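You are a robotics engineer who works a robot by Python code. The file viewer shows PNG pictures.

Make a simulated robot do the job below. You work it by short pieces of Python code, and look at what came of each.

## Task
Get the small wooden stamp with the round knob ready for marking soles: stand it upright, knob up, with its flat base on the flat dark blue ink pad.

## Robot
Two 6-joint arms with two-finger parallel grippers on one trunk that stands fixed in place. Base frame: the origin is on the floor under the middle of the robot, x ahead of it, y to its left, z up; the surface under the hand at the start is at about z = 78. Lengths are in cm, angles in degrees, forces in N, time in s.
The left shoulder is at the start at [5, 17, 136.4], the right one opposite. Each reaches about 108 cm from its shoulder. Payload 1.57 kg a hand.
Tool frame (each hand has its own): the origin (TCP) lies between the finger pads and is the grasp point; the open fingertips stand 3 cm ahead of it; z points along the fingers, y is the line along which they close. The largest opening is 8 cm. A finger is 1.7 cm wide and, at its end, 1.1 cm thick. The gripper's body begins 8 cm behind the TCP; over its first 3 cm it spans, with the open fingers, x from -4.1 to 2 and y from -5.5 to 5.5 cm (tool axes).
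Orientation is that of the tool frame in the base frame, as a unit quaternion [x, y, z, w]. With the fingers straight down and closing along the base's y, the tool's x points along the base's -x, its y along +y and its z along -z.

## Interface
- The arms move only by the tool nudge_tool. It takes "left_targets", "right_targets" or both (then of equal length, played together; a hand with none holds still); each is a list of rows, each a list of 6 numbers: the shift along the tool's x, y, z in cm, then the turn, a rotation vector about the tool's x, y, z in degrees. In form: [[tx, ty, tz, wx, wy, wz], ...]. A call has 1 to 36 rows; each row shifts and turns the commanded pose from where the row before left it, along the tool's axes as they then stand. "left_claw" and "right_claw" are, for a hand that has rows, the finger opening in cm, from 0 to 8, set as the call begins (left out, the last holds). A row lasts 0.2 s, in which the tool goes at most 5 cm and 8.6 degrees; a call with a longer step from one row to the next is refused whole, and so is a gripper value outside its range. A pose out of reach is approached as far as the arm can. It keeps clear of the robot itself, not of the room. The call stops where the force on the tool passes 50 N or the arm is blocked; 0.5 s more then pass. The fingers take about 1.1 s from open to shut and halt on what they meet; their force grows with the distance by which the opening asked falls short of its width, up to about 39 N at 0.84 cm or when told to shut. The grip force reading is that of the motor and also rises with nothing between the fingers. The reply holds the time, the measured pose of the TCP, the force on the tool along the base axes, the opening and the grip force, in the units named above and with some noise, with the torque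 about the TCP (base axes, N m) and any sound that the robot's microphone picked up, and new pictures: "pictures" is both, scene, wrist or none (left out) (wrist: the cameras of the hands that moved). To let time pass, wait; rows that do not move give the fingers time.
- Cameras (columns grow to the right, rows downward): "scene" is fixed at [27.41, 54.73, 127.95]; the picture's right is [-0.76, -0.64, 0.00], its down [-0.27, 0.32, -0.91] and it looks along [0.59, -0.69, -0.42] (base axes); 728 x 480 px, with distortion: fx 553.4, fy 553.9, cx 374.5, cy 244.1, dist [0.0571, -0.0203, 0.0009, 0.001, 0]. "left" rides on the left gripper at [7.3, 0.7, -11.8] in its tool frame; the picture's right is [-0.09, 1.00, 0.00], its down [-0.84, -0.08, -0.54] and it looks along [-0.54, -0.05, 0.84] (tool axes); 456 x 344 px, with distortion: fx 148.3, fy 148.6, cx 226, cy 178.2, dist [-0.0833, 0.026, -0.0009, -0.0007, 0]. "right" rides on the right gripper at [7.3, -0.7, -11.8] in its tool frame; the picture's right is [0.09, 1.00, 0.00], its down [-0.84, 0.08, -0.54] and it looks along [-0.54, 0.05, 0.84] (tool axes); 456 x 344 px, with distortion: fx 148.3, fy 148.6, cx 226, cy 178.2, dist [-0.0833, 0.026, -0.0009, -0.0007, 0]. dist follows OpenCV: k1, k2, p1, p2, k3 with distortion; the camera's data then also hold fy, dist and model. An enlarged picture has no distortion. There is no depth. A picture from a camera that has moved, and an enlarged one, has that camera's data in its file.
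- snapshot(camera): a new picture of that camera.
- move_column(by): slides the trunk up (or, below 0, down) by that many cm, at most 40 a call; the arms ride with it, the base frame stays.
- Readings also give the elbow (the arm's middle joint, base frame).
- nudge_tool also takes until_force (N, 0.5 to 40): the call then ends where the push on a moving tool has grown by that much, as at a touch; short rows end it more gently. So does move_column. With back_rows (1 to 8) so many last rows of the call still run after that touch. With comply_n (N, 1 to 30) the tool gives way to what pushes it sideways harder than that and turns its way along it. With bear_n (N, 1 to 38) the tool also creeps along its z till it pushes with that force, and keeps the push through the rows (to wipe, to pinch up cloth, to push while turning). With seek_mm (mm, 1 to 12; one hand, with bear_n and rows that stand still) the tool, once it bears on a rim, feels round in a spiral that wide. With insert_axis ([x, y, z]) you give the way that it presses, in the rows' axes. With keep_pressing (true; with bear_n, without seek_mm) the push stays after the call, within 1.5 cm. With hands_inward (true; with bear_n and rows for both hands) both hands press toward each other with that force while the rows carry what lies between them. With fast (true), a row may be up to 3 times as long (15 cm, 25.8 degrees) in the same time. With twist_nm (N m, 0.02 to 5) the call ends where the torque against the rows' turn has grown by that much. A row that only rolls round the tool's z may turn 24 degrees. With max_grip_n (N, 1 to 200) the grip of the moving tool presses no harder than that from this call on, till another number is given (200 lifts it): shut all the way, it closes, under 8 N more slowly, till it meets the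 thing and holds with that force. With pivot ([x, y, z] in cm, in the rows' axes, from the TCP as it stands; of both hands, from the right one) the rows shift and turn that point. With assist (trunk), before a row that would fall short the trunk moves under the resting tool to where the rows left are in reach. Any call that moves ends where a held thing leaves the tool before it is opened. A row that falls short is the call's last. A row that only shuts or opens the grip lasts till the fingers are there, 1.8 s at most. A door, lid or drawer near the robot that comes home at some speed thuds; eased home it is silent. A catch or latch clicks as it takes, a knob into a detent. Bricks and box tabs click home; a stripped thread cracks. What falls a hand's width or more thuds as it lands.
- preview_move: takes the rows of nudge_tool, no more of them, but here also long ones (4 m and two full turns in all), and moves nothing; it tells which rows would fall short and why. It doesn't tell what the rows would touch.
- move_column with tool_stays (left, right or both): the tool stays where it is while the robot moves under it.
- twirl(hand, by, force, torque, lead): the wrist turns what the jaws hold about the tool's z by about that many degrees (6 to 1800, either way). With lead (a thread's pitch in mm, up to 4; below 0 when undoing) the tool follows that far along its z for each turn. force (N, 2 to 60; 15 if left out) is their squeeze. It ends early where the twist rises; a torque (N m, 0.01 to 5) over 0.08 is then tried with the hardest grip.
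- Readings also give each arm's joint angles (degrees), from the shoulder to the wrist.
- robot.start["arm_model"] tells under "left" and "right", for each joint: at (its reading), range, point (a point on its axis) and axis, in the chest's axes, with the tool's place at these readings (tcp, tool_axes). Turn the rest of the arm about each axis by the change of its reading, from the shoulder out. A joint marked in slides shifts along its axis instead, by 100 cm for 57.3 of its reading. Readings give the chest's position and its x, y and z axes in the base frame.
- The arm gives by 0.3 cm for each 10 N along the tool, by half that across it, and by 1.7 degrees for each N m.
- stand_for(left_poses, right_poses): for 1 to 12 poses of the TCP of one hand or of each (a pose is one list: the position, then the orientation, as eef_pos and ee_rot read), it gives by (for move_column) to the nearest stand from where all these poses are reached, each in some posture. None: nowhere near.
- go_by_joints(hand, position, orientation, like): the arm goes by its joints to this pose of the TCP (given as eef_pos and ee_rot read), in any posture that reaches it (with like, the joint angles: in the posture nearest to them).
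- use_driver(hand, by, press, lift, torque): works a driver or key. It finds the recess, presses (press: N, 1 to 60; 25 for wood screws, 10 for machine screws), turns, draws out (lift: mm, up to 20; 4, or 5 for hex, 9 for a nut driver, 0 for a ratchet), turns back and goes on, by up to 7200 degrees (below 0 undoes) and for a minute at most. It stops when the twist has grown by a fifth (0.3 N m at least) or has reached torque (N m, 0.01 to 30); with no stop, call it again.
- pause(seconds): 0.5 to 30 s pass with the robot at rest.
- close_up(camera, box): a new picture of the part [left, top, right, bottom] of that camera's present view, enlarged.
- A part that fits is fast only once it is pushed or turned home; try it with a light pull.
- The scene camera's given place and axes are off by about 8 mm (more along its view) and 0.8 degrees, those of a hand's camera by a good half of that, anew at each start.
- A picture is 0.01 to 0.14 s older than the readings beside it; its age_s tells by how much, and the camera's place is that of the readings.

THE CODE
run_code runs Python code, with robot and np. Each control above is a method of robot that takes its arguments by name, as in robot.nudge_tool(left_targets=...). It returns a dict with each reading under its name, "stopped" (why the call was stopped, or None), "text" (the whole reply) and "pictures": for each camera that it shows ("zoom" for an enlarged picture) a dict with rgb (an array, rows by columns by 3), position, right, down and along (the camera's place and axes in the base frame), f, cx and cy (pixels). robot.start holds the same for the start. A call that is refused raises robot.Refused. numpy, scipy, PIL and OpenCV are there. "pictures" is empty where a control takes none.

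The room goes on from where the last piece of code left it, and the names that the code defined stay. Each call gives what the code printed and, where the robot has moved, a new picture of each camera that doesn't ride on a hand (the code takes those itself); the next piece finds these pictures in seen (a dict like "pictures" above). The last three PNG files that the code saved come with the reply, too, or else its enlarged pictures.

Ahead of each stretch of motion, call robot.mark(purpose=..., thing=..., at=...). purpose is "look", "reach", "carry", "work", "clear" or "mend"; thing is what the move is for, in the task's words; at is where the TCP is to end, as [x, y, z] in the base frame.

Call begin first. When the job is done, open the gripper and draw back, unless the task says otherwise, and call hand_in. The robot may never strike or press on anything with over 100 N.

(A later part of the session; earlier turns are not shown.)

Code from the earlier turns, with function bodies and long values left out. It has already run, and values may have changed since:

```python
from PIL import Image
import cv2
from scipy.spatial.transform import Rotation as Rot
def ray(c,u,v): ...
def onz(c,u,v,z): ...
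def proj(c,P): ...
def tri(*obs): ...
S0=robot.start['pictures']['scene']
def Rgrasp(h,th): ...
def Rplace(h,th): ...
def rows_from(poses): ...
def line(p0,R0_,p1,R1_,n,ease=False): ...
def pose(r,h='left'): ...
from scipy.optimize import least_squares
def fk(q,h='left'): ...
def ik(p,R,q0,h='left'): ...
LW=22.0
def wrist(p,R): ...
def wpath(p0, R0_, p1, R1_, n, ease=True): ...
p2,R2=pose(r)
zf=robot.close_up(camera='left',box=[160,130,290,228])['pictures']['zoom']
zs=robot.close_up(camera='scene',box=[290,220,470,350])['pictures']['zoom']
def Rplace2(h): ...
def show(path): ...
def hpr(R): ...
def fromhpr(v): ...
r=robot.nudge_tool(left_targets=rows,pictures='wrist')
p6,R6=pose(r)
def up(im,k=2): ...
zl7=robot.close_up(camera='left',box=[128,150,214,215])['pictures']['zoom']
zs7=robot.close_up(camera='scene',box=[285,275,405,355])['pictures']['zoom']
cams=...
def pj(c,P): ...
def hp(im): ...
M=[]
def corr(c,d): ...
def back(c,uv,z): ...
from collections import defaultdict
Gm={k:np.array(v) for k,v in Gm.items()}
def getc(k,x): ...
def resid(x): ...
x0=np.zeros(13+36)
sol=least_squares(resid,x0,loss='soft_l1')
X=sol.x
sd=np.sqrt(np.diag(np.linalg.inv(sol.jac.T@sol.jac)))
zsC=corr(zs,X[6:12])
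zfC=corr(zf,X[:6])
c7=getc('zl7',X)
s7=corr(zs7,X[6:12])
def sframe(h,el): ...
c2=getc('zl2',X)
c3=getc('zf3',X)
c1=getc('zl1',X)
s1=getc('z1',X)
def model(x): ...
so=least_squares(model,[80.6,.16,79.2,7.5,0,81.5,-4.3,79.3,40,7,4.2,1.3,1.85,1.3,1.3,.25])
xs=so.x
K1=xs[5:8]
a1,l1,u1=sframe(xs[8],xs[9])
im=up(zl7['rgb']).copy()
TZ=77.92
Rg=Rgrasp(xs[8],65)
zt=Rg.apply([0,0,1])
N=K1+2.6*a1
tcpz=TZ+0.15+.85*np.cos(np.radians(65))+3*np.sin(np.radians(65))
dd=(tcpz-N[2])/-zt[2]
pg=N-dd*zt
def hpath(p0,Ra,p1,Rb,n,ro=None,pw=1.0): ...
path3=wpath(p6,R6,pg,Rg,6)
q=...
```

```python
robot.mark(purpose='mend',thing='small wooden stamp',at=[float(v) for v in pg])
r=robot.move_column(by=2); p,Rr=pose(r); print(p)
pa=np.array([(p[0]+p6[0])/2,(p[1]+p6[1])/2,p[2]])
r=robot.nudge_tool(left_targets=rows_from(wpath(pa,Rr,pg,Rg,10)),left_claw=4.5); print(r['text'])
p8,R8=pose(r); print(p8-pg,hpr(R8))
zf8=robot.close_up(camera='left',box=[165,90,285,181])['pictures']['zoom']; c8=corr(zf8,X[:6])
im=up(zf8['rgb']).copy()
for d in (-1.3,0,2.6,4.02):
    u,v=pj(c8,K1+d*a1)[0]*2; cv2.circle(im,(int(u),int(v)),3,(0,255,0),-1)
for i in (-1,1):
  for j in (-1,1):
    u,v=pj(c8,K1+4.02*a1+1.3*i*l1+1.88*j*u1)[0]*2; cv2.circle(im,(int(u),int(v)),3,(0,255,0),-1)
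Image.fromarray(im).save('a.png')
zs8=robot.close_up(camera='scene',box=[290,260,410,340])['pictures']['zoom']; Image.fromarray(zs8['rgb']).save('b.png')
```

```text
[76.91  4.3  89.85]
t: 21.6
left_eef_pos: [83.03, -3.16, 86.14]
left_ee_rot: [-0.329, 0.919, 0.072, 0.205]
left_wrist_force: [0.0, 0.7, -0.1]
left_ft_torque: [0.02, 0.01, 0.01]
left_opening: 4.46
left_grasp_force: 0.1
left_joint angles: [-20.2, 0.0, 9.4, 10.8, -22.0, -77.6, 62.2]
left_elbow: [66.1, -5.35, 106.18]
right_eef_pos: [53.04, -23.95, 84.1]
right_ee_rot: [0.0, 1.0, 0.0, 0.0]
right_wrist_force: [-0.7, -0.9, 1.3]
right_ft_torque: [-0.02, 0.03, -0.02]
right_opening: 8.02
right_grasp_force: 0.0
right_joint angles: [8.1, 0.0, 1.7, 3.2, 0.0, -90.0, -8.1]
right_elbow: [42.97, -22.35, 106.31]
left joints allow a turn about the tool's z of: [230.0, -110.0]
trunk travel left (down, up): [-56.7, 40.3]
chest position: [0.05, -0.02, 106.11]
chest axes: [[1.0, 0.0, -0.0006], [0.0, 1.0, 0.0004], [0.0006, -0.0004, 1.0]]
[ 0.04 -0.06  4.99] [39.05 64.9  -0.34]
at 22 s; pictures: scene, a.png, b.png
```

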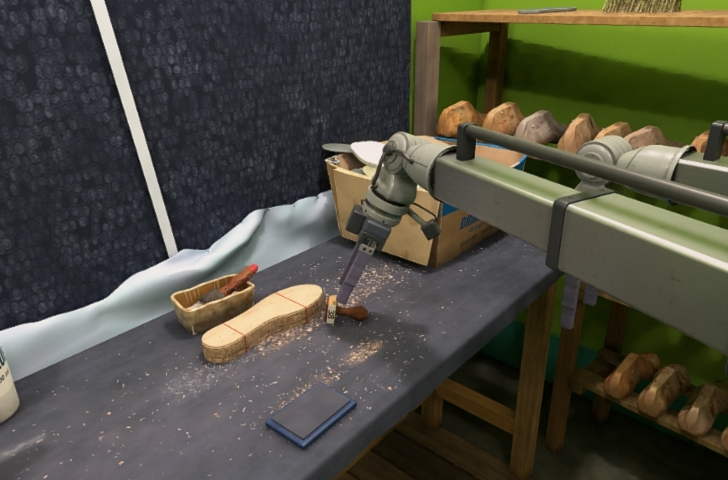

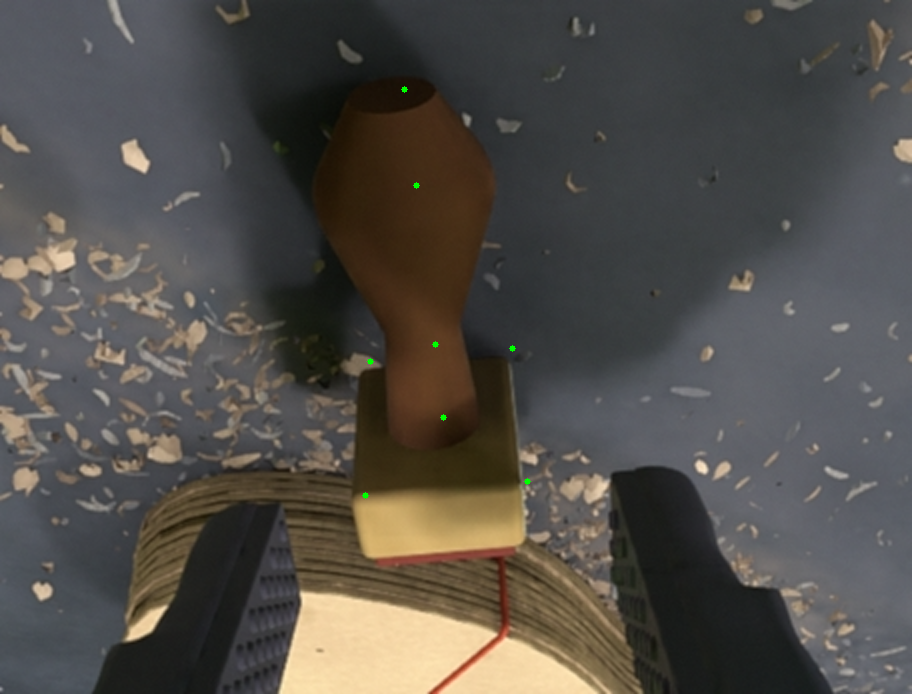

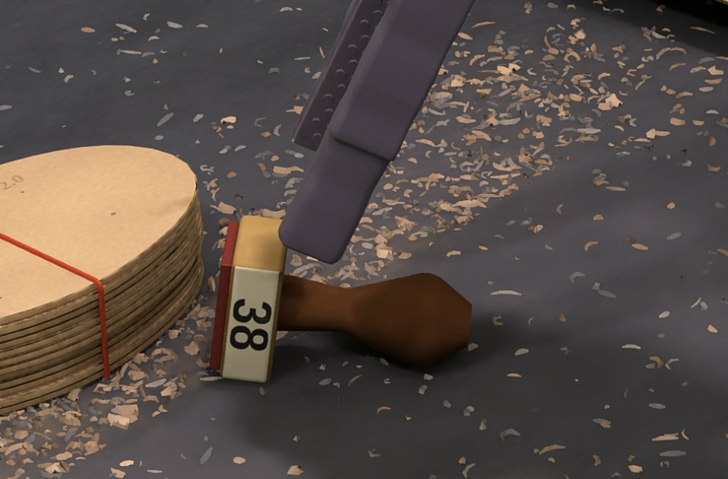

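```python
robot.mark(purpose='mend',thing='small wooden stamp',at=[float(v) for v in pg])
r=robot.move_column(by=-5.15,until_force=3); print(r['text'])
p9,R9=pose(r)
zf9=robot.close_up(camera='left',box=[165,115,285,206])['pictures']['zoom']; Image.fromarray((255*(up(zf9['rgb'])/255.)**.7).astype(np.uint8)).save('a.png')
zs9=robot.close_up(camera='scene',box=[300,275,400,341])['pictures']['zoom']; Image.fromarray((255*(zs9['rgb']/255.)**.7).astype(np.uint8)).save('b.png')
```

```text
t: 25.7
left_eef_pos: [82.98, -3.12, 81.04]
left_ee_rot: [-0.329, 0.918, 0.074, 0.206]
left_wrist_force: [0.9, 0.3, 4.3]
left_ft_torque: [0.03, 0.0, 0.04]
left_opening: 4.45
left_grasp_force: 0.1
left_joint angles: [-20.3, 0.0, 9.4, 10.8, -22.2, -77.5, 62.1]
left_elbow: [66.39, -5.74, 101.14]
right_eef_pos: [53.08, -23.92, 78.94]
right_ee_rot: [0.0, 1.0, 0.0, 0.0]
right_wrist_force: [1.1, 0.4, 0.2]
right_ft_torque: [0.02, 0.01, -0.01]
right_opening: 8.02
right_grasp_force: 0.1
right_joint angles: [8.1, 0.0, 1.8, 3.1, 0.0, -90.0, -8.1]
right_elbow: [42.99, -22.41, 101.0]
trunk travel left (down, up): [-51.6, 45.4]
chest position: [-0.01, -0.05, 100.94]
chest axes: [[1.0, 0.0, -0.0002], [0.0, 1.0, 0.0004], [0.0002, -0.0004, 1.0]]
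stopped: the force on the tool changed by as much as was asked; the commanded pose is now the measured one
at 26 s; pictures: scene, a.png, b.png
```

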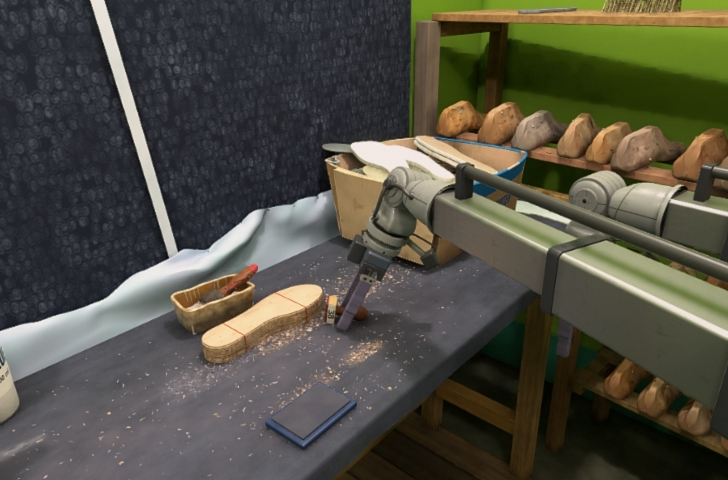

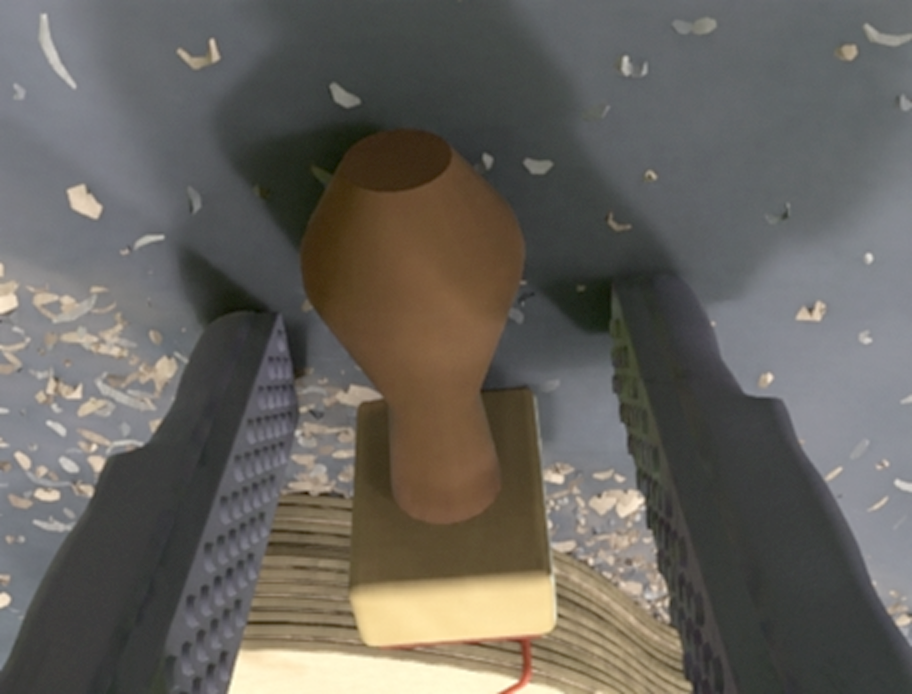

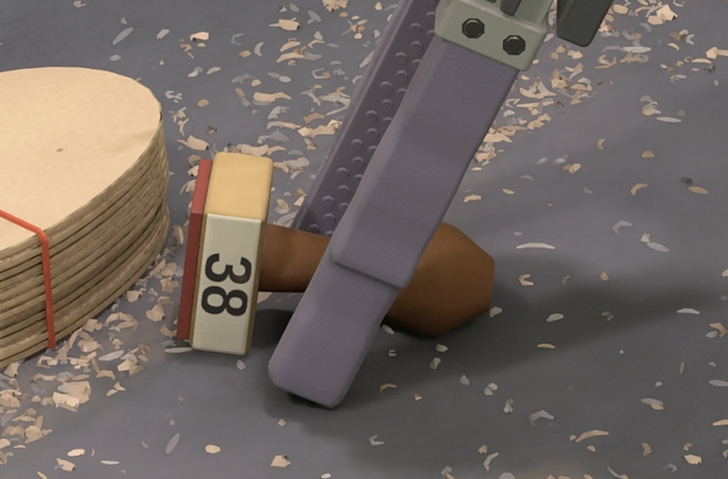

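```python
e=hpr(R9); Q=fromhpr([e[0],e[1]-1.2,e[2]])
ah=np.array([a1[0],a1[1],0]); ah/=np.linalg.norm(ah)
tip=p9+R9.apply([0,0,2.5])+0.25*ah-0.22*l1
P=tip-Q.apply([0,0,2.5]); P[2]=wrist(p9,R9)[2]+LW*Q.apply([0,0,1])[2]
robot.mark(purpose='mend',thing='small wooden stamp',at=[float(v) for v in P])
r=robot.nudge_tool(left_targets=rows_from([(p9,R9),(P,Q)])+[[0]*6]*6,left_claw=0,max_grip_n=14); print(r['text'])
p10,R10=pose(r)
zf10=robot.close_up(camera='left',box=[165,115,285,206])['pictures']['zoom']
zs10=robot.close_up(camera='scene',box=[300,275,400,341])['pictures']['zoom']
def g(im): return (255*(im/255.)**.7).astype(np.uint8)
Image.fromarray(g(up(zf10['rgb']))).save('a.png'); Image.fromarray(g(zs10['rgb'])).save('b.png')
```

```text
t: 27.6
left_eef_pos: [83.3, -3.25, 81.26]
left_ee_rot: [-0.328, 0.916, 0.08, 0.216]
left_wrist_force: [0.3, 0.9, 0.8]
left_mean force: [0.07, 0.06, -0.1]
left_ft_torque: [0.02, -0.06, 0.0]
left_opening: 2.07
left_grasp_force: 0.1
left_joint angles: [-20.5, 0.0, 9.5, 10.9, -23.4, -77.2, 62.5]
left_elbow: [66.26, -5.53, 101.01]
right_eef_pos: [53.1, -23.92, 78.92]
right_ee_rot: [0.0, 1.0, 0.0, 0.0]
right_wrist_force: [0.2, 0.2, -0.3]
right_mean force: [-0.08, -0.14, 0.08]
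right_ft_torque: [0.01, 0.0, -0.02]
right_opening: 8.02
right_grasp_force: 0.1
right_joint angles: [8.1, 0.0, 1.8, 3.1, 0.0, -90.0, -8.1]
right_elbow: [42.99, -22.41, 101.0]
left joints allow a turn about the tool's z of: [230.0, -110.0]
trunk travel left (down, up): [-51.6, 45.4]
chest position: [0.02, -0.05, 100.94]
chest axes: [[1.0, 0.0, -0.0005], [0.0, 1.0, 0.0004], [0.0005, -0.0004, 1.0]]
at 28 s; pictures: scene, a.png, b.png
```

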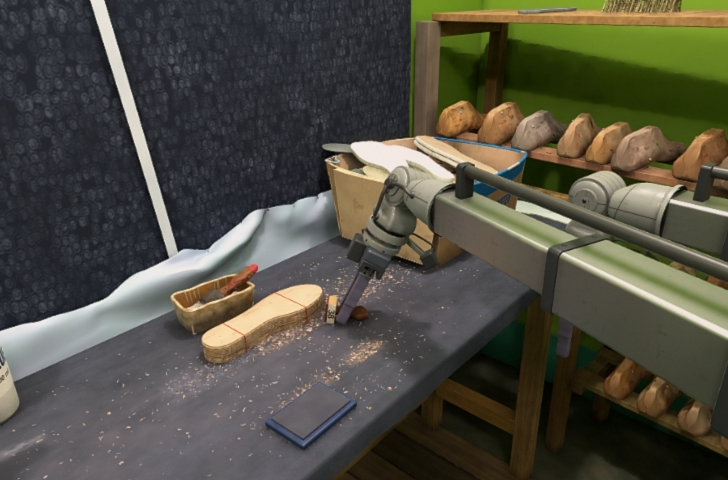

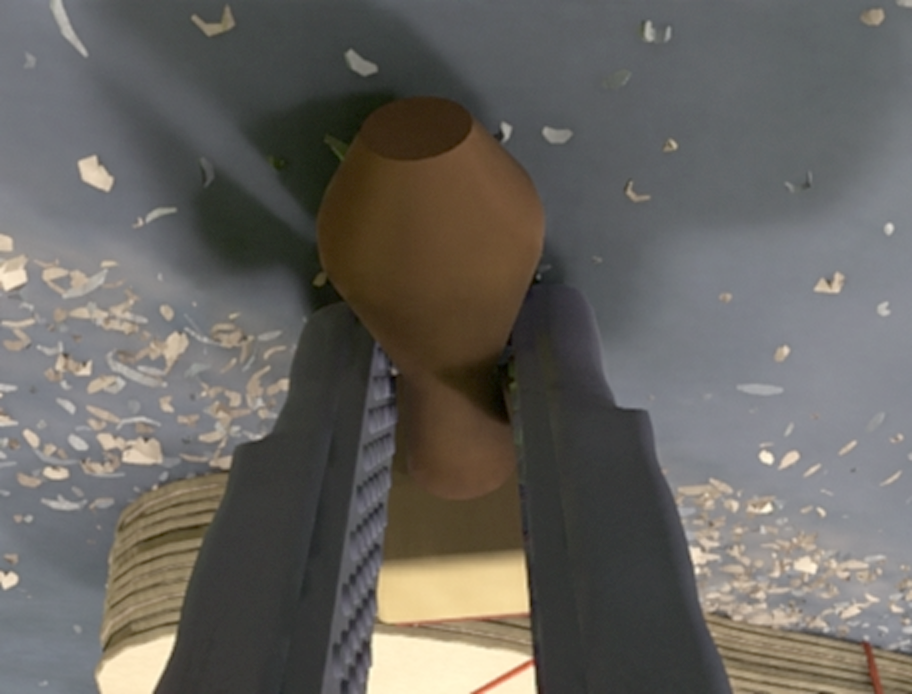

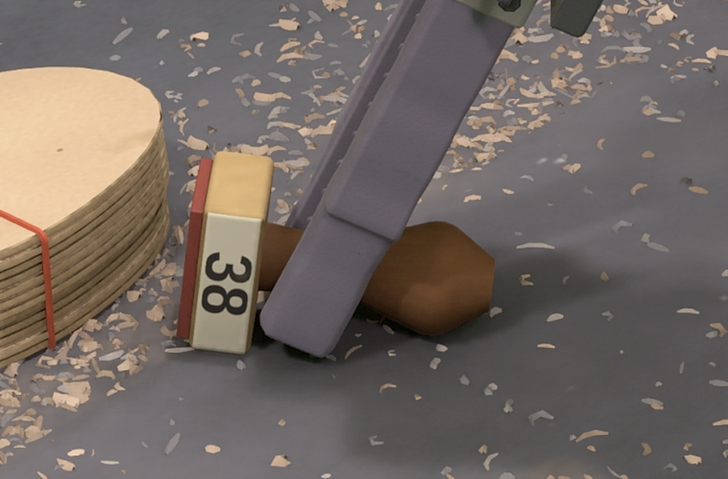

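```python
r=robot.nudge_tool(left_targets=[[0]*6]); print(r['left_opening'],r['left_grasp_force'],r['left_wrist_force'])
p10,R10=pose(r)
zf10=robot.close_up(camera='left',box=[165,115,285,206])['pictures']['zoom']
zs10=robot.close_up(camera='scene',box=[300,275,400,341])['pictures']['zoom']
assert 1.0<r['left_opening']<2.2 and r['left_grasp_force']>6
robot.mark(purpose='carry',thing='small wooden stamp',at=[83.3,-3.25,84.3])
r=robot.move_column(by=3); print(r['text'])
p11,R11=pose(r)
zf11=robot.close_up(camera='left',box=[165,115,285,206])['pictures']['zoom']
zs11=robot.close_up(camera='scene',box=[300,260,400,326])['pictures']['zoom']
Image.fromarray(g(up(np.hstack([zf10['rgb'],zf11['rgb']])))).save('a.png'); Image.fromarray(g(np.hstack([zs10['rgb'],zs11['rgb']]))).save('b.png')
a_t=R10.inv().apply(a1); l_t=R10.inv().apply(l1); s_t=R10.inv().apply(u1); k_t=R10.inv().apply(K1-p10); k_t[1]=0; b_t=k_t+5.68*a_t
corn=np.array([k_t+d*a_t+i*1.3*l_t+j*1.9*s_t for d in (4.0,5.7) for i in (-1,1) for j in (-1,1)])
zpC=getc('zlp',X); z2C=getc('z2',X)
pc=np.array([tri((z2C,*a),(zpC,*b))[0] for a,b in zip([(168,270),(410,91),(571,179),(331,371)],[(313,246),(143,270),(122,134),(304,104)])]); print(pc); padc=pc.mean(0); print(padc,k_t,a_t)
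Rp=Rplace2(90); pp=padc-Rp.apply(b_t); print(pp,hpr(Rp))
q5=np.array(r['left_joint angles'])
path4=hpath(p11,R11,pp,Rp,24,ro=180,pw=1.6); show(path4); rows=rows_from(path4); print(np.linalg.norm(np.array(rows)[:,3:],axis=1).max())
print(robot.preview_move(left_targets=rows)['text'])
```

```text
1.4 10.7 [-1.0, 1.2, 1.1]
t: 29.6
left_eef_pos: [83.29, -3.32, 84.26]
left_ee_rot: [-0.328, 0.917, 0.078, 0.214]
left_wrist_force: [0.5, 0.8, 0.4]
left_ft_torque: [0.01, -0.02, -0.03]
left_opening: 1.4
left_grasp_force: 11.7
left_joint angles: [-20.5, 0.0, 9.5, 10.9, -23.3, -77.2, 62.5]
left_elbow: [66.49, -5.82, 104.21]
right_eef_pos: [53.15, -23.8, 82.02]
right_ee_rot: [0.0, 1.0, 0.0, 0.0]
right_wrist_force: [0.3, -0.3, -0.2]
right_ft_torque: [0.0, -0.01, 0.01]
right_opening: 8.02
right_grasp_force: 0.1
right_joint angles: [8.1, 0.0, 1.8, 3.1, 0.0, -90.0, -8.1]
right_elbow: [43.31, -22.68, 103.76]
trunk travel left (down, up): [-54.6, 42.4]
chest position: [0.07, -0.01, 103.92]
chest axes: [[1.0, 0.0, -0.0006], [0.0, 1.0, 0.0005], [0.0006, -0.0005, 1.0]]
[[73.8  21.22 79.07]
 [74.1  12.44 79.07]
 [68.34 12.33 79.09]
 [68.01 21.07 79.22]]
[71.06 16.77 79.11] [2.65 0.   0.87] [-0.95 -0.    0.31]
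[71.06 15.1  82.55] [ 89.97  18.3  179.96]
[83.29 -3.32 84.26] low [85.84 -2.9  80.98] maxx 87.1 cam [ 73.76 -10.27  91.6 ] [-20.54  10.22 -23.23 -77.32  62.51]
[82.96 -2.82 84.6 ] low [85.53 -2.37 81.34] maxx 86.9 cam [73.07 -9.64 91.58] [-20.8   10.05 -25.36 -77.13  59.57]
[82.58 -2.25 85.01] low [85.17 -1.75 81.77] maxx 86.6 cam [72.33 -8.91 91.62] [-21.1    9.87 -27.78 -77.06  56.18]
[82.16 -1.62 85.49] low [84.76 -1.05 82.27] maxx 86.2 cam [71.56 -8.08 91.73] [-21.42   9.69 -30.45 -77.17  52.35]
[81.71 -0.93 86.04] low [84.29 -0.28 82.82] maxx 85.8 cam [70.79 -7.17 91.95] [-21.75   9.51 -33.33 -77.5   48.09]
[81.21 -0.19 86.65] low [83.77  0.57 83.43] maxx 85.3 cam [70.03 -6.19 92.3 ] [-22.09   9.34 -36.34 -78.07  43.39]
[80.69  0.6  87.31] low [83.19  1.48 84.08] maxx 84.8 cam [69.31 -5.17 92.81] [-22.4    9.19 -39.43 -78.9   38.25]
[80.14  1.42 88.02] low [82.57  2.46 84.78] maxx 84.2 cam [68.63 -4.13 93.47] [-22.69   9.05 -42.54 -79.99  32.67]
[79.58  2.28 88.77] low [81.89  3.49 85.51] maxx 83.6 cam [68.02 -3.1  94.31] [-22.94   8.93 -45.62 -81.32  26.66]
[78.99  3.16 89.55] low [81.17  4.57 86.27] maxx 82.9 cam [67.49 -2.11 95.3 ] [-23.14   8.83 -48.6  -82.88  20.22]
[78.39  4.06 90.34] low [80.41  5.69 87.06] maxx 82.2 cam [67.06 -1.18 96.43] [-23.27   8.75 -51.47 -84.62  13.4 ]
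[77.79  4.97 91.13] low [81.28  6.6  87.75] maxx 81.6 cam [66.74 -0.33 97.67] [-23.32   8.69 -54.18 -86.49   6.24]
[77.18  5.89 91.91] low [80.41  7.7  88.36] maxx 81.0 cam [66.54  0.42 98.98] [-23.3    8.64 -56.7  -88.47  -1.21]
[76.57  6.81 92.66] low [79.5   8.83 88.97] maxx 80.4 cam [ 66.49   1.08 100.32] [-23.2    8.61 -59.04 -90.49  -8.88]
[75.96  7.73 93.38] low [78.54  9.97 89.56] maxx 79.7 cam [ 66.57   1.66 101.63] [-23.03   8.59 -61.16 -92.53 -16.69]
[75.36  8.63 94.05] low [77.56 11.1  90.13] maxx 79.0 cam [ 66.79   2.16 102.87] [-22.78   8.58 -63.08 -94.55 -24.56]
[74.78  9.51 94.67] low [76.56 12.2  90.68] maxx 78.2 cam [ 67.14   2.62 104.01] [-22.47   8.57 -64.78 -96.51 -32.4 ]
[74.21 10.37 95.22] low [75.55 13.26 91.2 ] maxx 77.5 cam [ 67.61   3.05 105.01] [-22.1    8.57 -66.26 -98.39 -40.13]
[73.66 11.19 95.7 ] low [74.56 14.27 91.69] maxx 76.7 cam [ 68.17   3.47 105.85] [ -21.69    8.57  -67.52 -100.18  -47.66]
[73.14 11.98 96.11] low [73.6  15.21 92.15] maxx 75.9 cam [ 68.78   3.89 106.53] [ -21.25    8.57  -68.56 -101.84  -54.89]
[72.65 12.72 96.44] low [72.69 16.07 92.56] maxx 75.1 cam [ 69.42   4.33 107.04] [ -20.79    8.58  -69.39 -103.38  -61.75]
[72.19 13.41 96.71] low [71.84 16.85 92.92] maxx 74.4 cam [ 70.07   4.79 107.4 ] [ -20.32    8.58  -70.01 -104.77  -68.15]
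[71.77 14.04 96.9 ] low [71.06 17.55 93.22] maxx 73.6 cam [ 70.69   5.26 107.61] [ -19.86    8.58  -70.44 -106.01  -74.02]
[71.39 14.61 97.02] low [70.36 18.15 93.46] maxx 73.0 cam [ 71.25   5.73 107.71] [ -19.42    8.58  -70.68 -107.09  -79.27]
[71.06 15.1  97.07] low [69.76 18.67 93.61] maxx 72.4 cam [ 71.75   6.19 107.71] [ -19.01    8.58  -70.73 -108.    -83.84]
8.25758558106939
every row is in reach
at 30 s; pictures: scene, a.png, b.png
```

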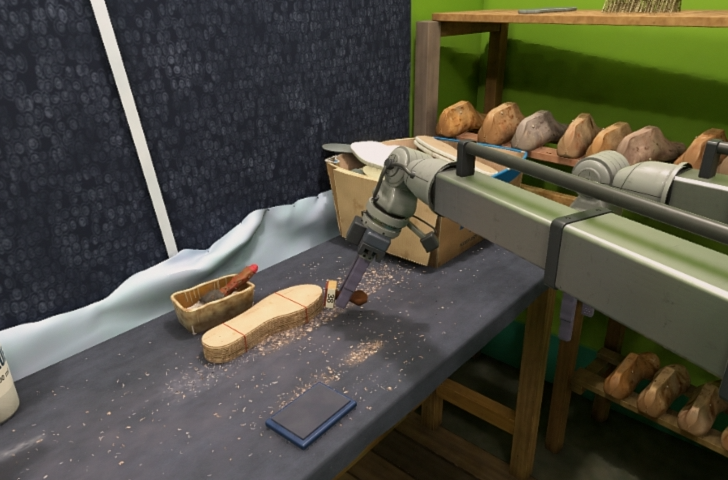

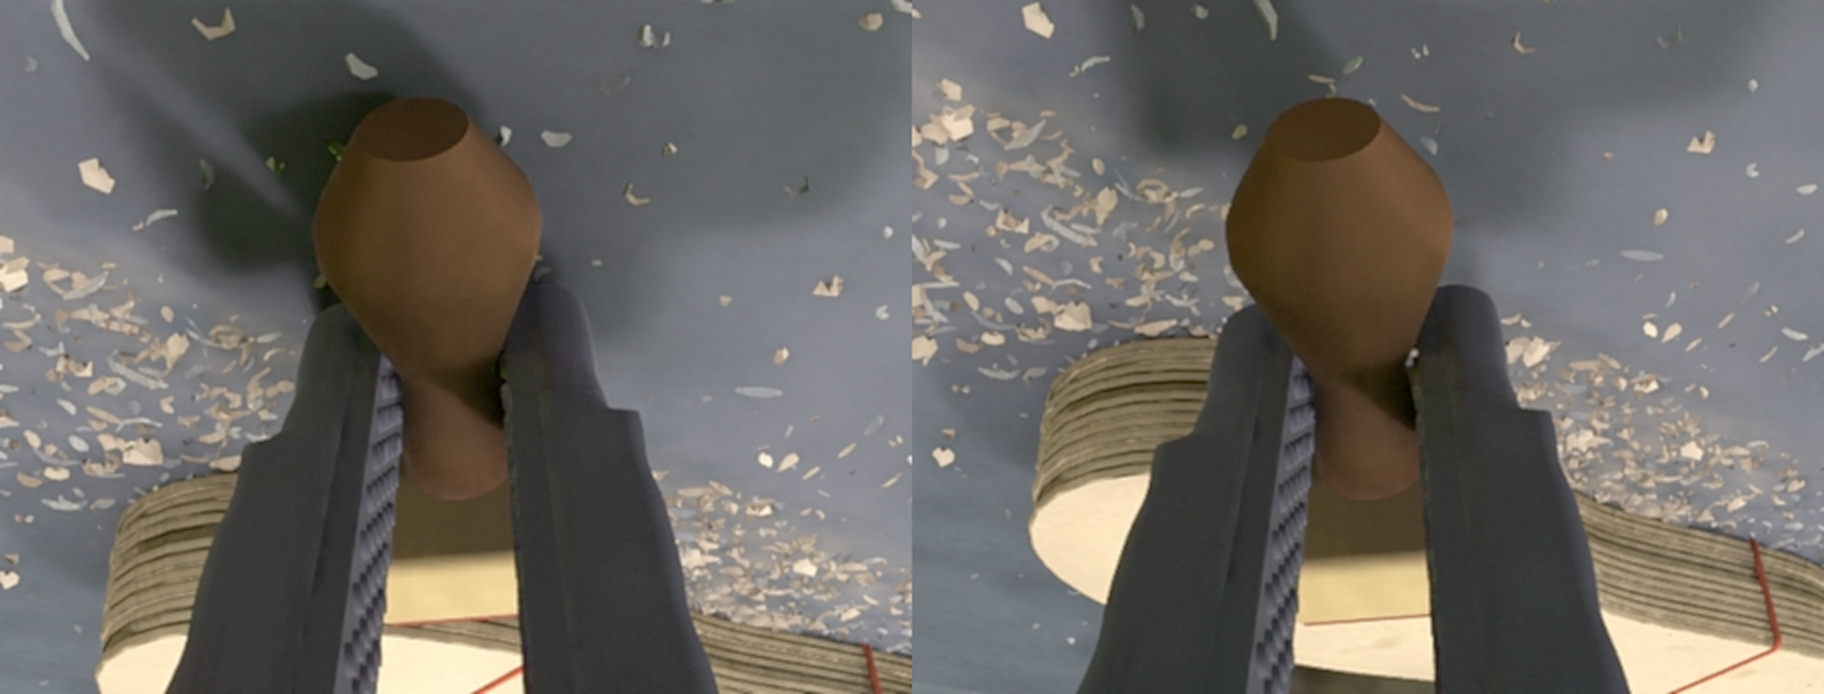

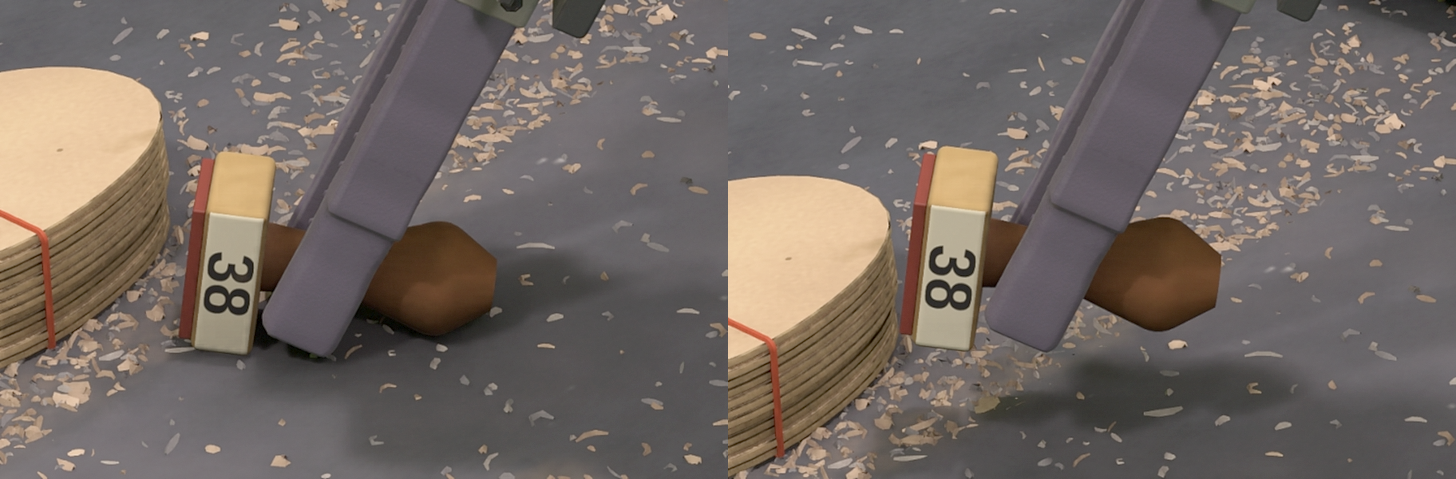

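```python
path4=hpath(p11,R11,pp,Rp,25,ro=180,pw=1.0); rows=rows_from(path4)
low=[float((P+Q.apply(corn))[:,2].min()) for P,Q in path4]; print(np.array(low)); assert min(low)>80.8 and np.linalg.norm(np.array(rows)[:,3:],axis=1).max()<8.6
t=robot.preview_move(left_targets=rows)['text']; print(t); assert 'every row' in t
robot.mark(purpose='carry',thing='small wooden stamp',at=[float(v) for v in pp])
r=robot.nudge_tool(left_targets=rows,pictures='wrist'); print(r['text'])
p12,R12=pose(r); print('axis',R12.apply(a_t),'base',p12+R12.apply(b_t))
L12=r['pictures']['left']; Image.fromarray(L12['rgb']).resize((912,688)).save('a.png')
zf12=robot.close_up(camera='left',box=[165,115,285,206])['pictures']['zoom']
Image.fromarray(g(up(np.hstack([zf11['rgb'],zf12['rgb']])))).save('b.png')
SC=corr(S0,X[6:12]); u,v=proj(SC,p12+R12.apply(k_t+2.3*a_t))[0]
zs12=robot.close_up(camera='scene',box=[int(u-70),int(v-46),int(u+70),int(v+46)])['pictures']['zoom']; im=g(zs12['rgb']).copy()
for u,v in pj(corr(zs12,X[6:12]),p12+R12.apply(np.vstack([corn,k_t,k_t-1.3*a_t]))): cv2.circle(im,(int(u),int(v)),2,(0,255,0),-1)
Image.fromarray(im).save('c.png')
```

```text
[80.98 81.18 81.41 81.68 81.97 82.3  82.67 83.07 83.51 83.98 84.5  84.94
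 85.39 85.88 86.39 86.95 87.54 88.17 88.84 89.54 90.25 90.97 91.68 92.37
 93.02 93.61]
every row is in reach
t: 35.0
left_eef_pos: [70.81, 15.17, 97.09]
left_ee_rot: [0.574, 0.574, 0.413, -0.414]
left_wrist_force: [1.0, 0.0, -0.3]
left_ft_torque: [0.02, 0.02, 0.0]
left_opening: 1.4
left_grasp_force: 11.5
left_joint angles: [-18.9, 0.0, 7.9, 9.1, -70.5, -108.0, -83.8]
left_elbow: [61.74, -2.31, 103.97]
right_eef_pos: [53.07, -23.76, 82.0]
right_ee_rot: [0.0, 1.0, 0.0, 0.0]
right_wrist_force: [-0.2, -0.7, 0.0]
right_ft_torque: [-0.01, -0.01, -0.04]
right_opening: 8.02
right_grasp_force: 0.1
right_joint angles: [8.1, 0.0, 1.8, 3.1, 0.0, -90.0, -8.1]
right_elbow: [43.33, -22.52, 103.86]
left joints allow a turn about the tool's z of: [80.0, -250.0]
trunk travel left (down, up): [-54.6, 42.4]
chest position: [0.13, -0.01, 104.07]
chest axes: [[1.0, 0.0, -0.0005], [0.0, 1.0, 0.0003], [0.0005, -0.0003, 1.0]]
axis [-0. -0. -1.] base [70.8  16.82 93.65]
at 35 s; pictures: scene, a.png, b.png, c.png
```

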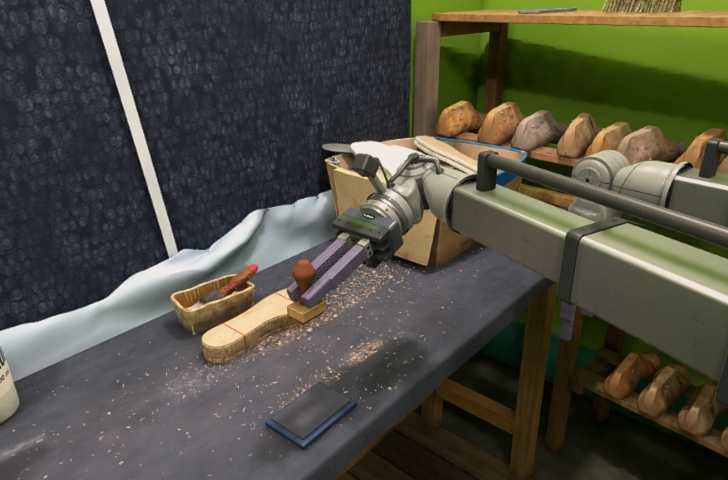

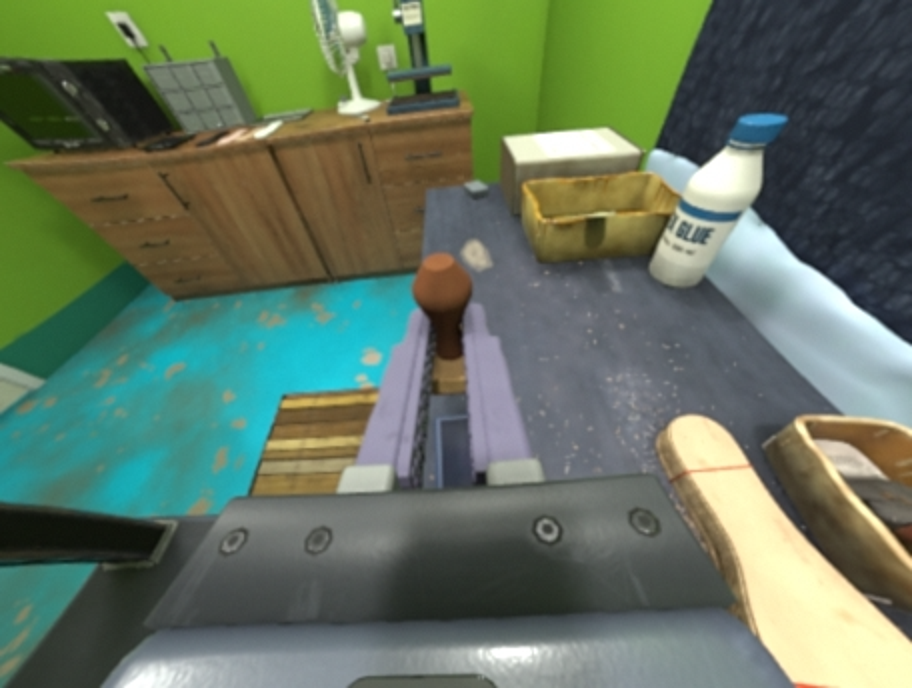

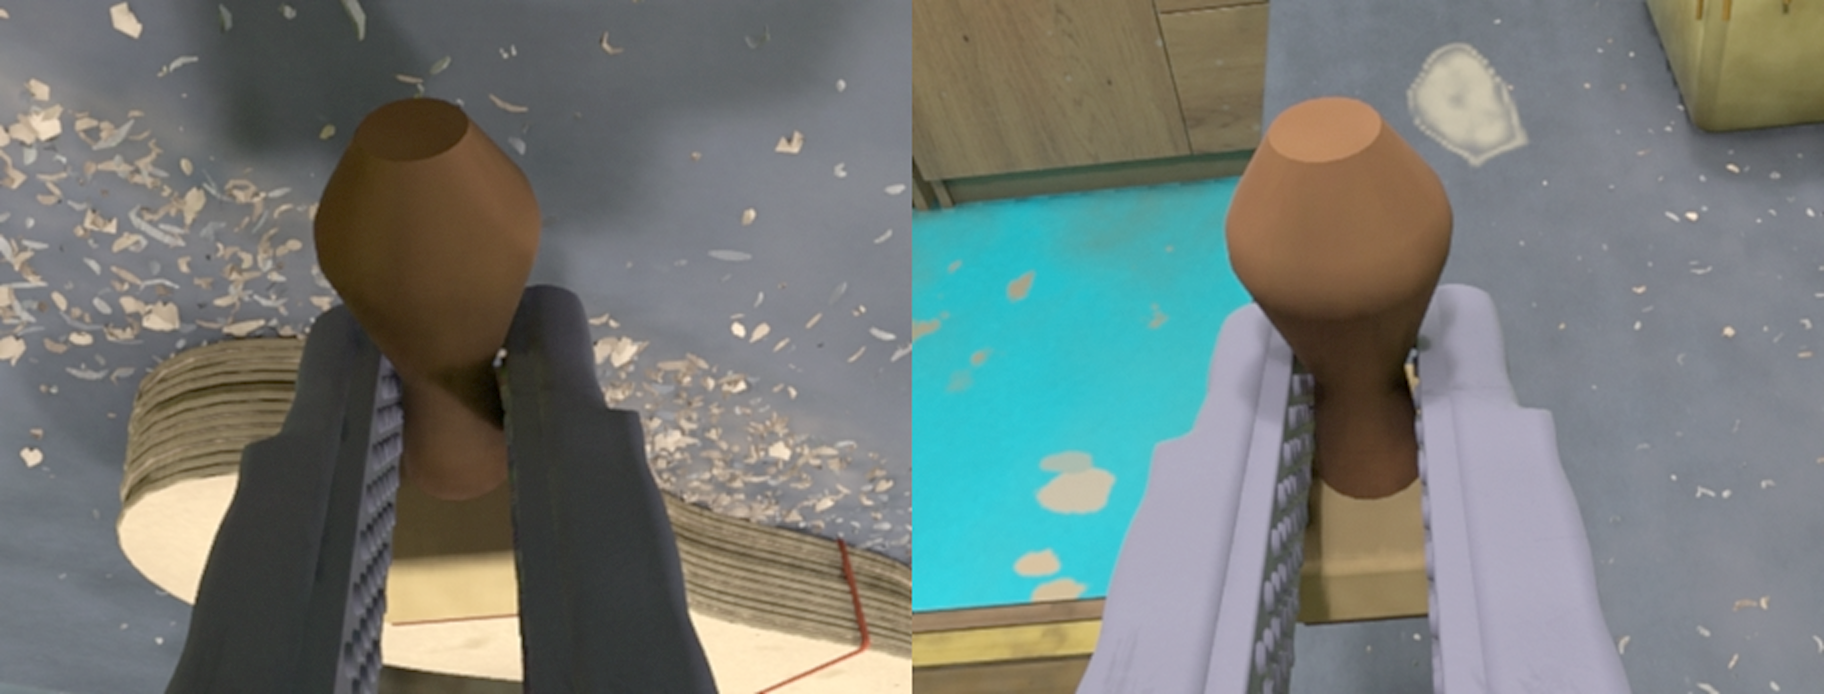

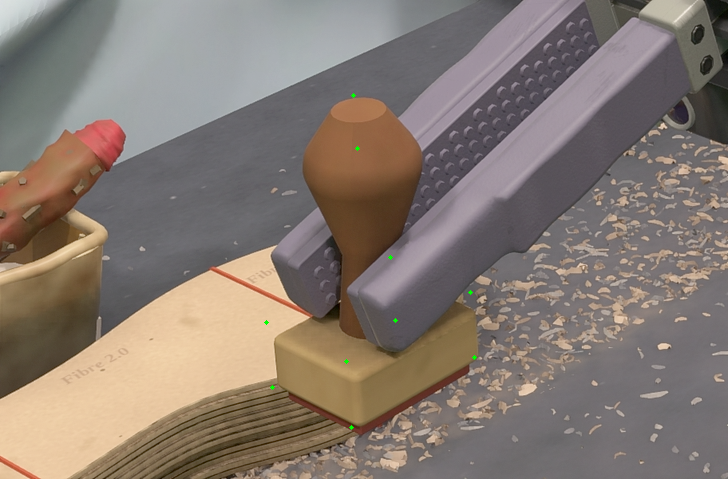

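```python
robot.mark(purpose='carry',thing='small wooden stamp',at=[70.9,15.15,82.55])
r=robot.move_column(by=-13); print(r['stopped'],r['left_eef_pos'],r['left_wrist_force'],r['right_wrist_force'])
assert r['stopped'] is None
r=robot.move_column(by=-2.2,until_force=2.5); print(r['text'])
p13,R13=pose(r); print('axis',R13.apply(a_t),'base',p13+R13.apply(b_t))
zf13=robot.close_up(camera='left',box=[165,115,285,206])['pictures']['zoom']
Image.fromarray(g(np.hstack([zf12['rgb'],zf13['rgb']]))).save('a.png')
zs13=robot.close_up(camera='scene',box=[245,352,395,451])['pictures']['zoom']; Image.fromarray(g(up(zs13['rgb']))).save('b.png')
```

```text
None [70.87, 15.39, 83.96] [0.4, 0.0, -0.6] [-0.3, 0.4, 0.3]
t: 38.7
left_eef_pos: [70.88, 15.34, 82.88]
left_ee_rot: [0.573, 0.574, 0.414, -0.414]
left_wrist_force: [-0.8, 0.3, 0.0]
left_ft_torque: [-0.01, 0.0, 0.01]
left_opening: 1.39
left_grasp_force: 11.6
left_joint angles: [-18.9, 0.0, 7.9, 9.1, -70.7, -107.9, -83.7]
left_elbow: [61.45, -2.05, 89.53]
right_eef_pos: [53.17, -23.89, 67.81]
right_ee_rot: [0.0, 1.0, 0.0, 0.0]
right_wrist_force: [0.2, -0.7, -0.1]
right_ft_torque: [0.01, 0.01, 0.02]
right_opening: 8.02
right_grasp_force: 0.0
right_joint angles: [8.1, 0.0, 1.8, 3.2, 0.0, -90.0, -8.1]
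right_elbow: [43.27, -22.42, 89.78]
trunk travel left (down, up): [-40.3, 56.7]
chest position: [0.06, -0.07, 89.75]
chest axes: [[1.0, 0.0, -0.0005], [0.0, 1.0, 0.0004], [0.0005, -0.0004, 1.0]]
stopped: the force on the tool changed by as much as was asked; the commanded pose is now the measured one
axis [ 0. -0. -1.] base [70.88 17.   79.44]
at 39 s; pictures: scene, a.png, b.png
```

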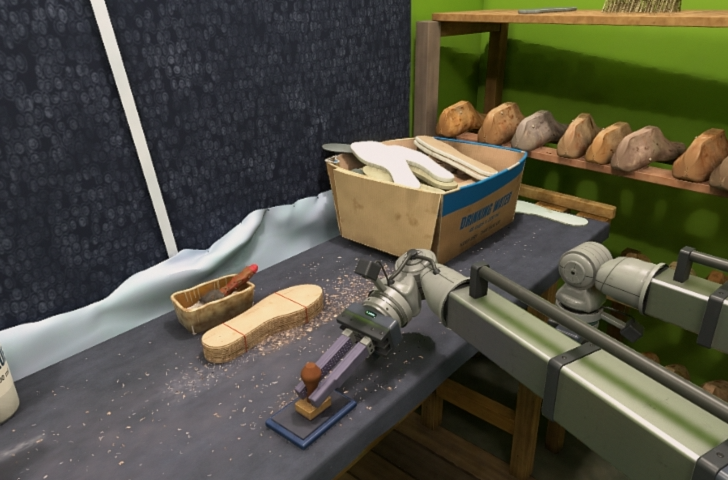

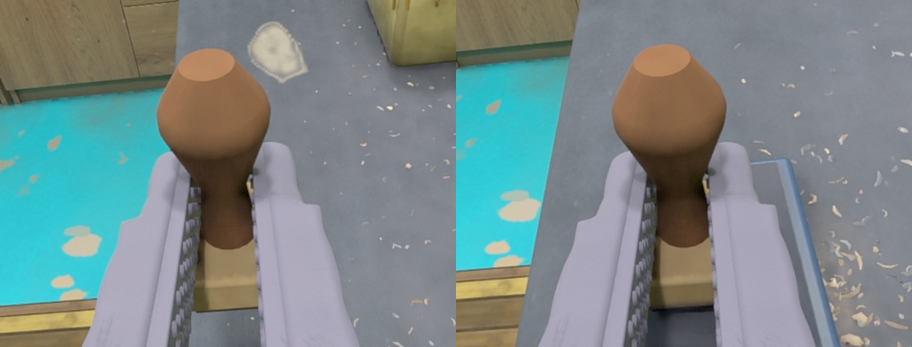

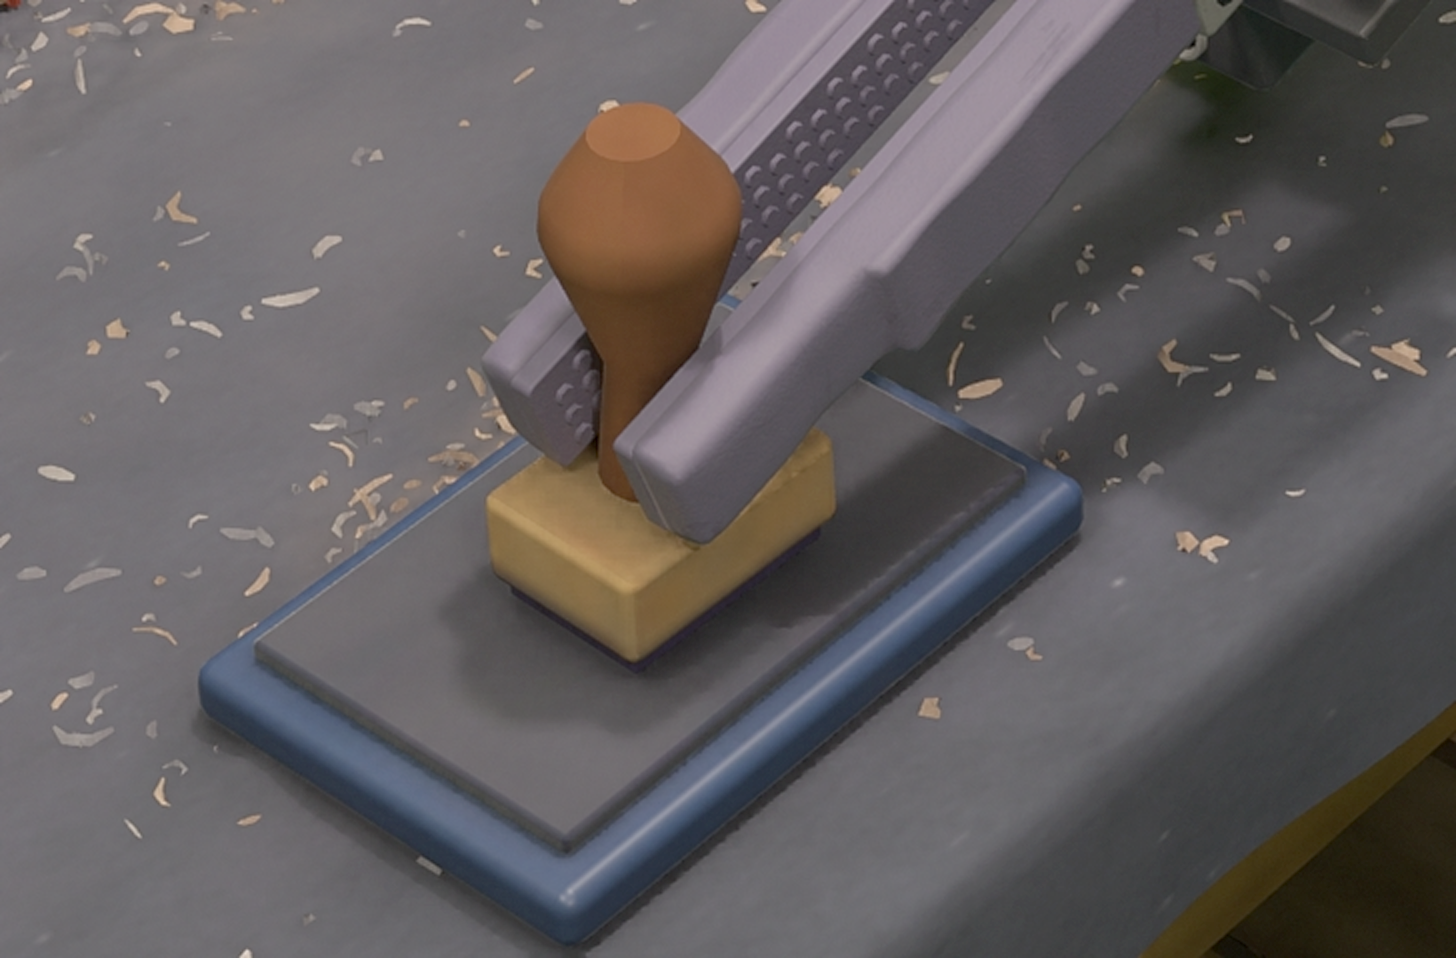

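```python
robot.mark(purpose='clear',thing='small wooden stamp',at=[70.9,15.3,97.9])
r=robot.nudge_tool(left_targets=[[0]*6],left_claw=7); print(r['stopped'],r['left_opening'])
assert r['left_opening']>5
r=robot.move_column(by=15); print(r['text'])
zs14=robot.close_up(camera='scene',box=[245,352,395,451])['pictures']['zoom']; Image.fromarray(g(zs14['rgb'])).save('a.png')
Image.fromarray(up(robot.snapshot(camera='left')['pictures']['left']['rgb'])).save('b.png')
Image.fromarray(np.hstack([S0['rgb'],robot.snapshot(camera='scene')['pictures']['scene']['rgb']])).save('c.png')
```

```text
None 7.01
t: 42.0
left_eef_pos: [71.01, 15.12, 97.7]
left_ee_rot: [0.572, 0.574, 0.414, -0.415]
left_wrist_force: [-0.4, -0.1, 0.0]
left_ft_torque: [0.01, 0.01, 0.01]
left_opening: 7.01
left_grasp_force: 0.0
left_joint angles: [-18.9, 0.0, 7.9, 9.1, -70.7, -108.0, -83.8]
left_elbow: [61.55, -2.57, 104.8]
right_eef_pos: [53.17, -23.93, 82.57]
right_ee_rot: [0.0, 1.0, 0.0, 0.0]
right_wrist_force: [0.7, 0.0, -0.7]
right_ft_torque: [-0.01, 0.01, 0.01]
right_opening: 8.02
right_grasp_force: 0.1
right_joint angles: [8.1, 0.0, 1.8, 3.2, 0.0, -90.0, -8.1]
right_elbow: [43.07, -22.45, 104.83]
trunk travel left (down, up): [-55.3, 41.7]
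chest position: [0.08, -0.03, 104.59]
chest axes: [[1.0, 0.0, -0.0005], [0.0, 1.0, 0.0004], [0.0005, -0.0004, 1.0]]
at 42 s; pictures: scene, a.png, b.png, c.png
```

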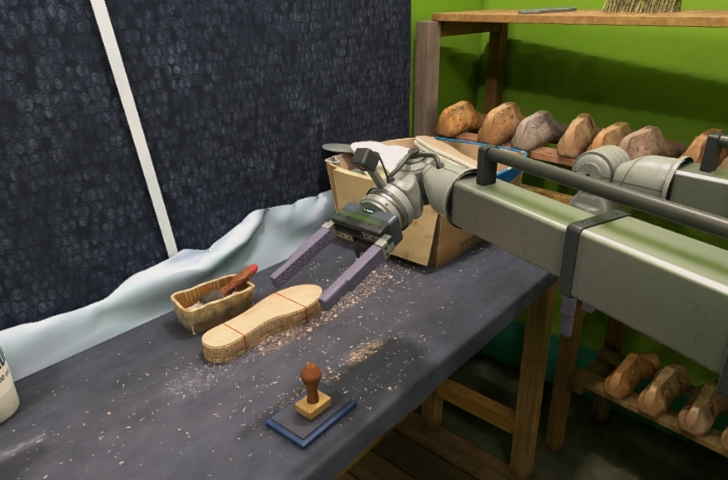

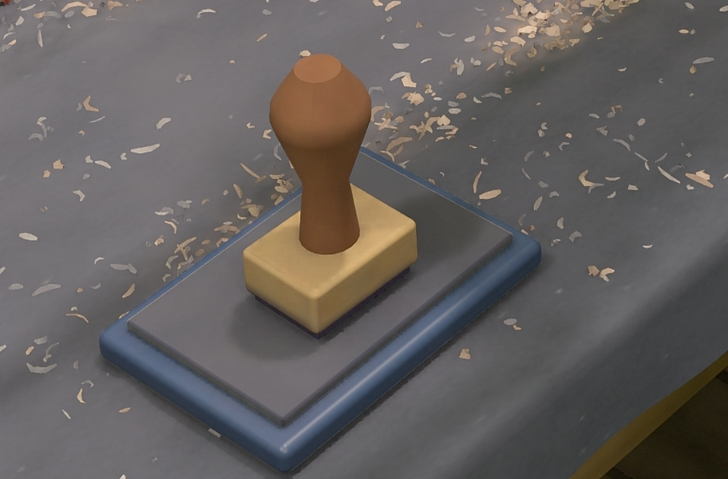

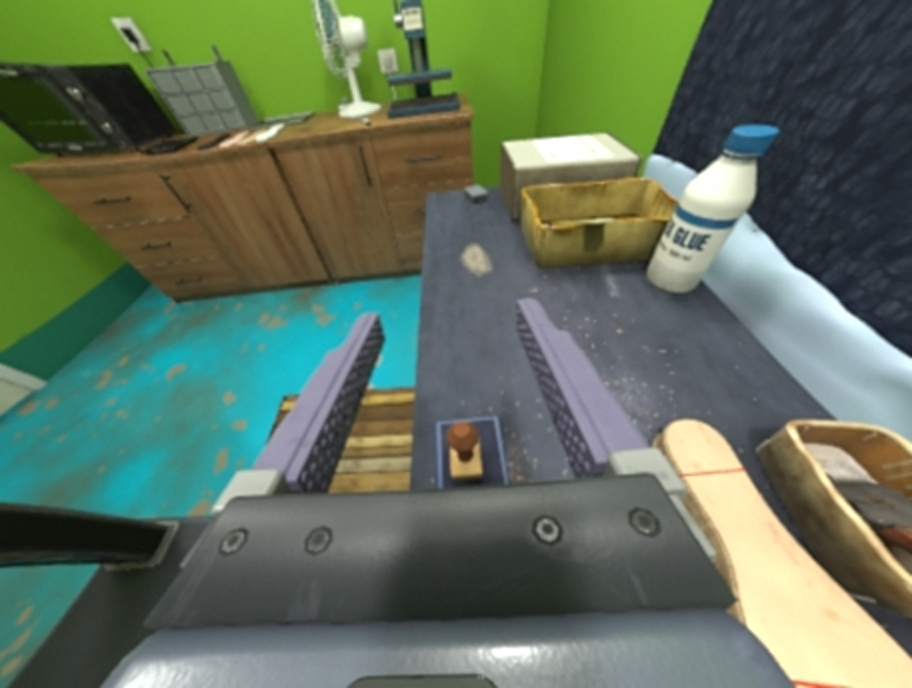

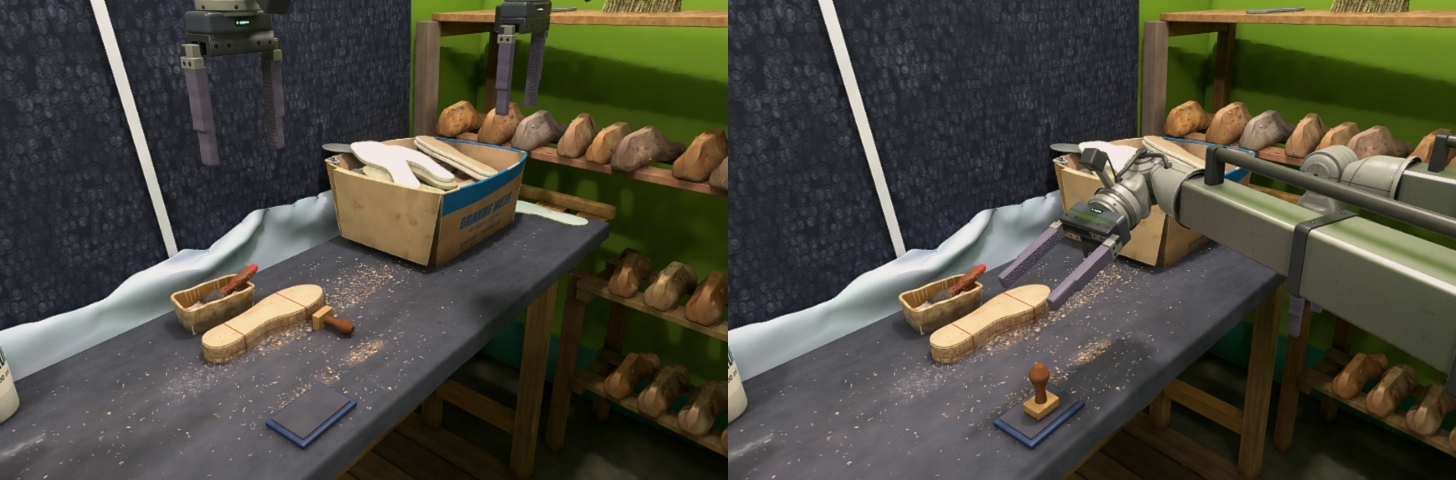

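Request:
hand_in()

```text
Handed in.
```

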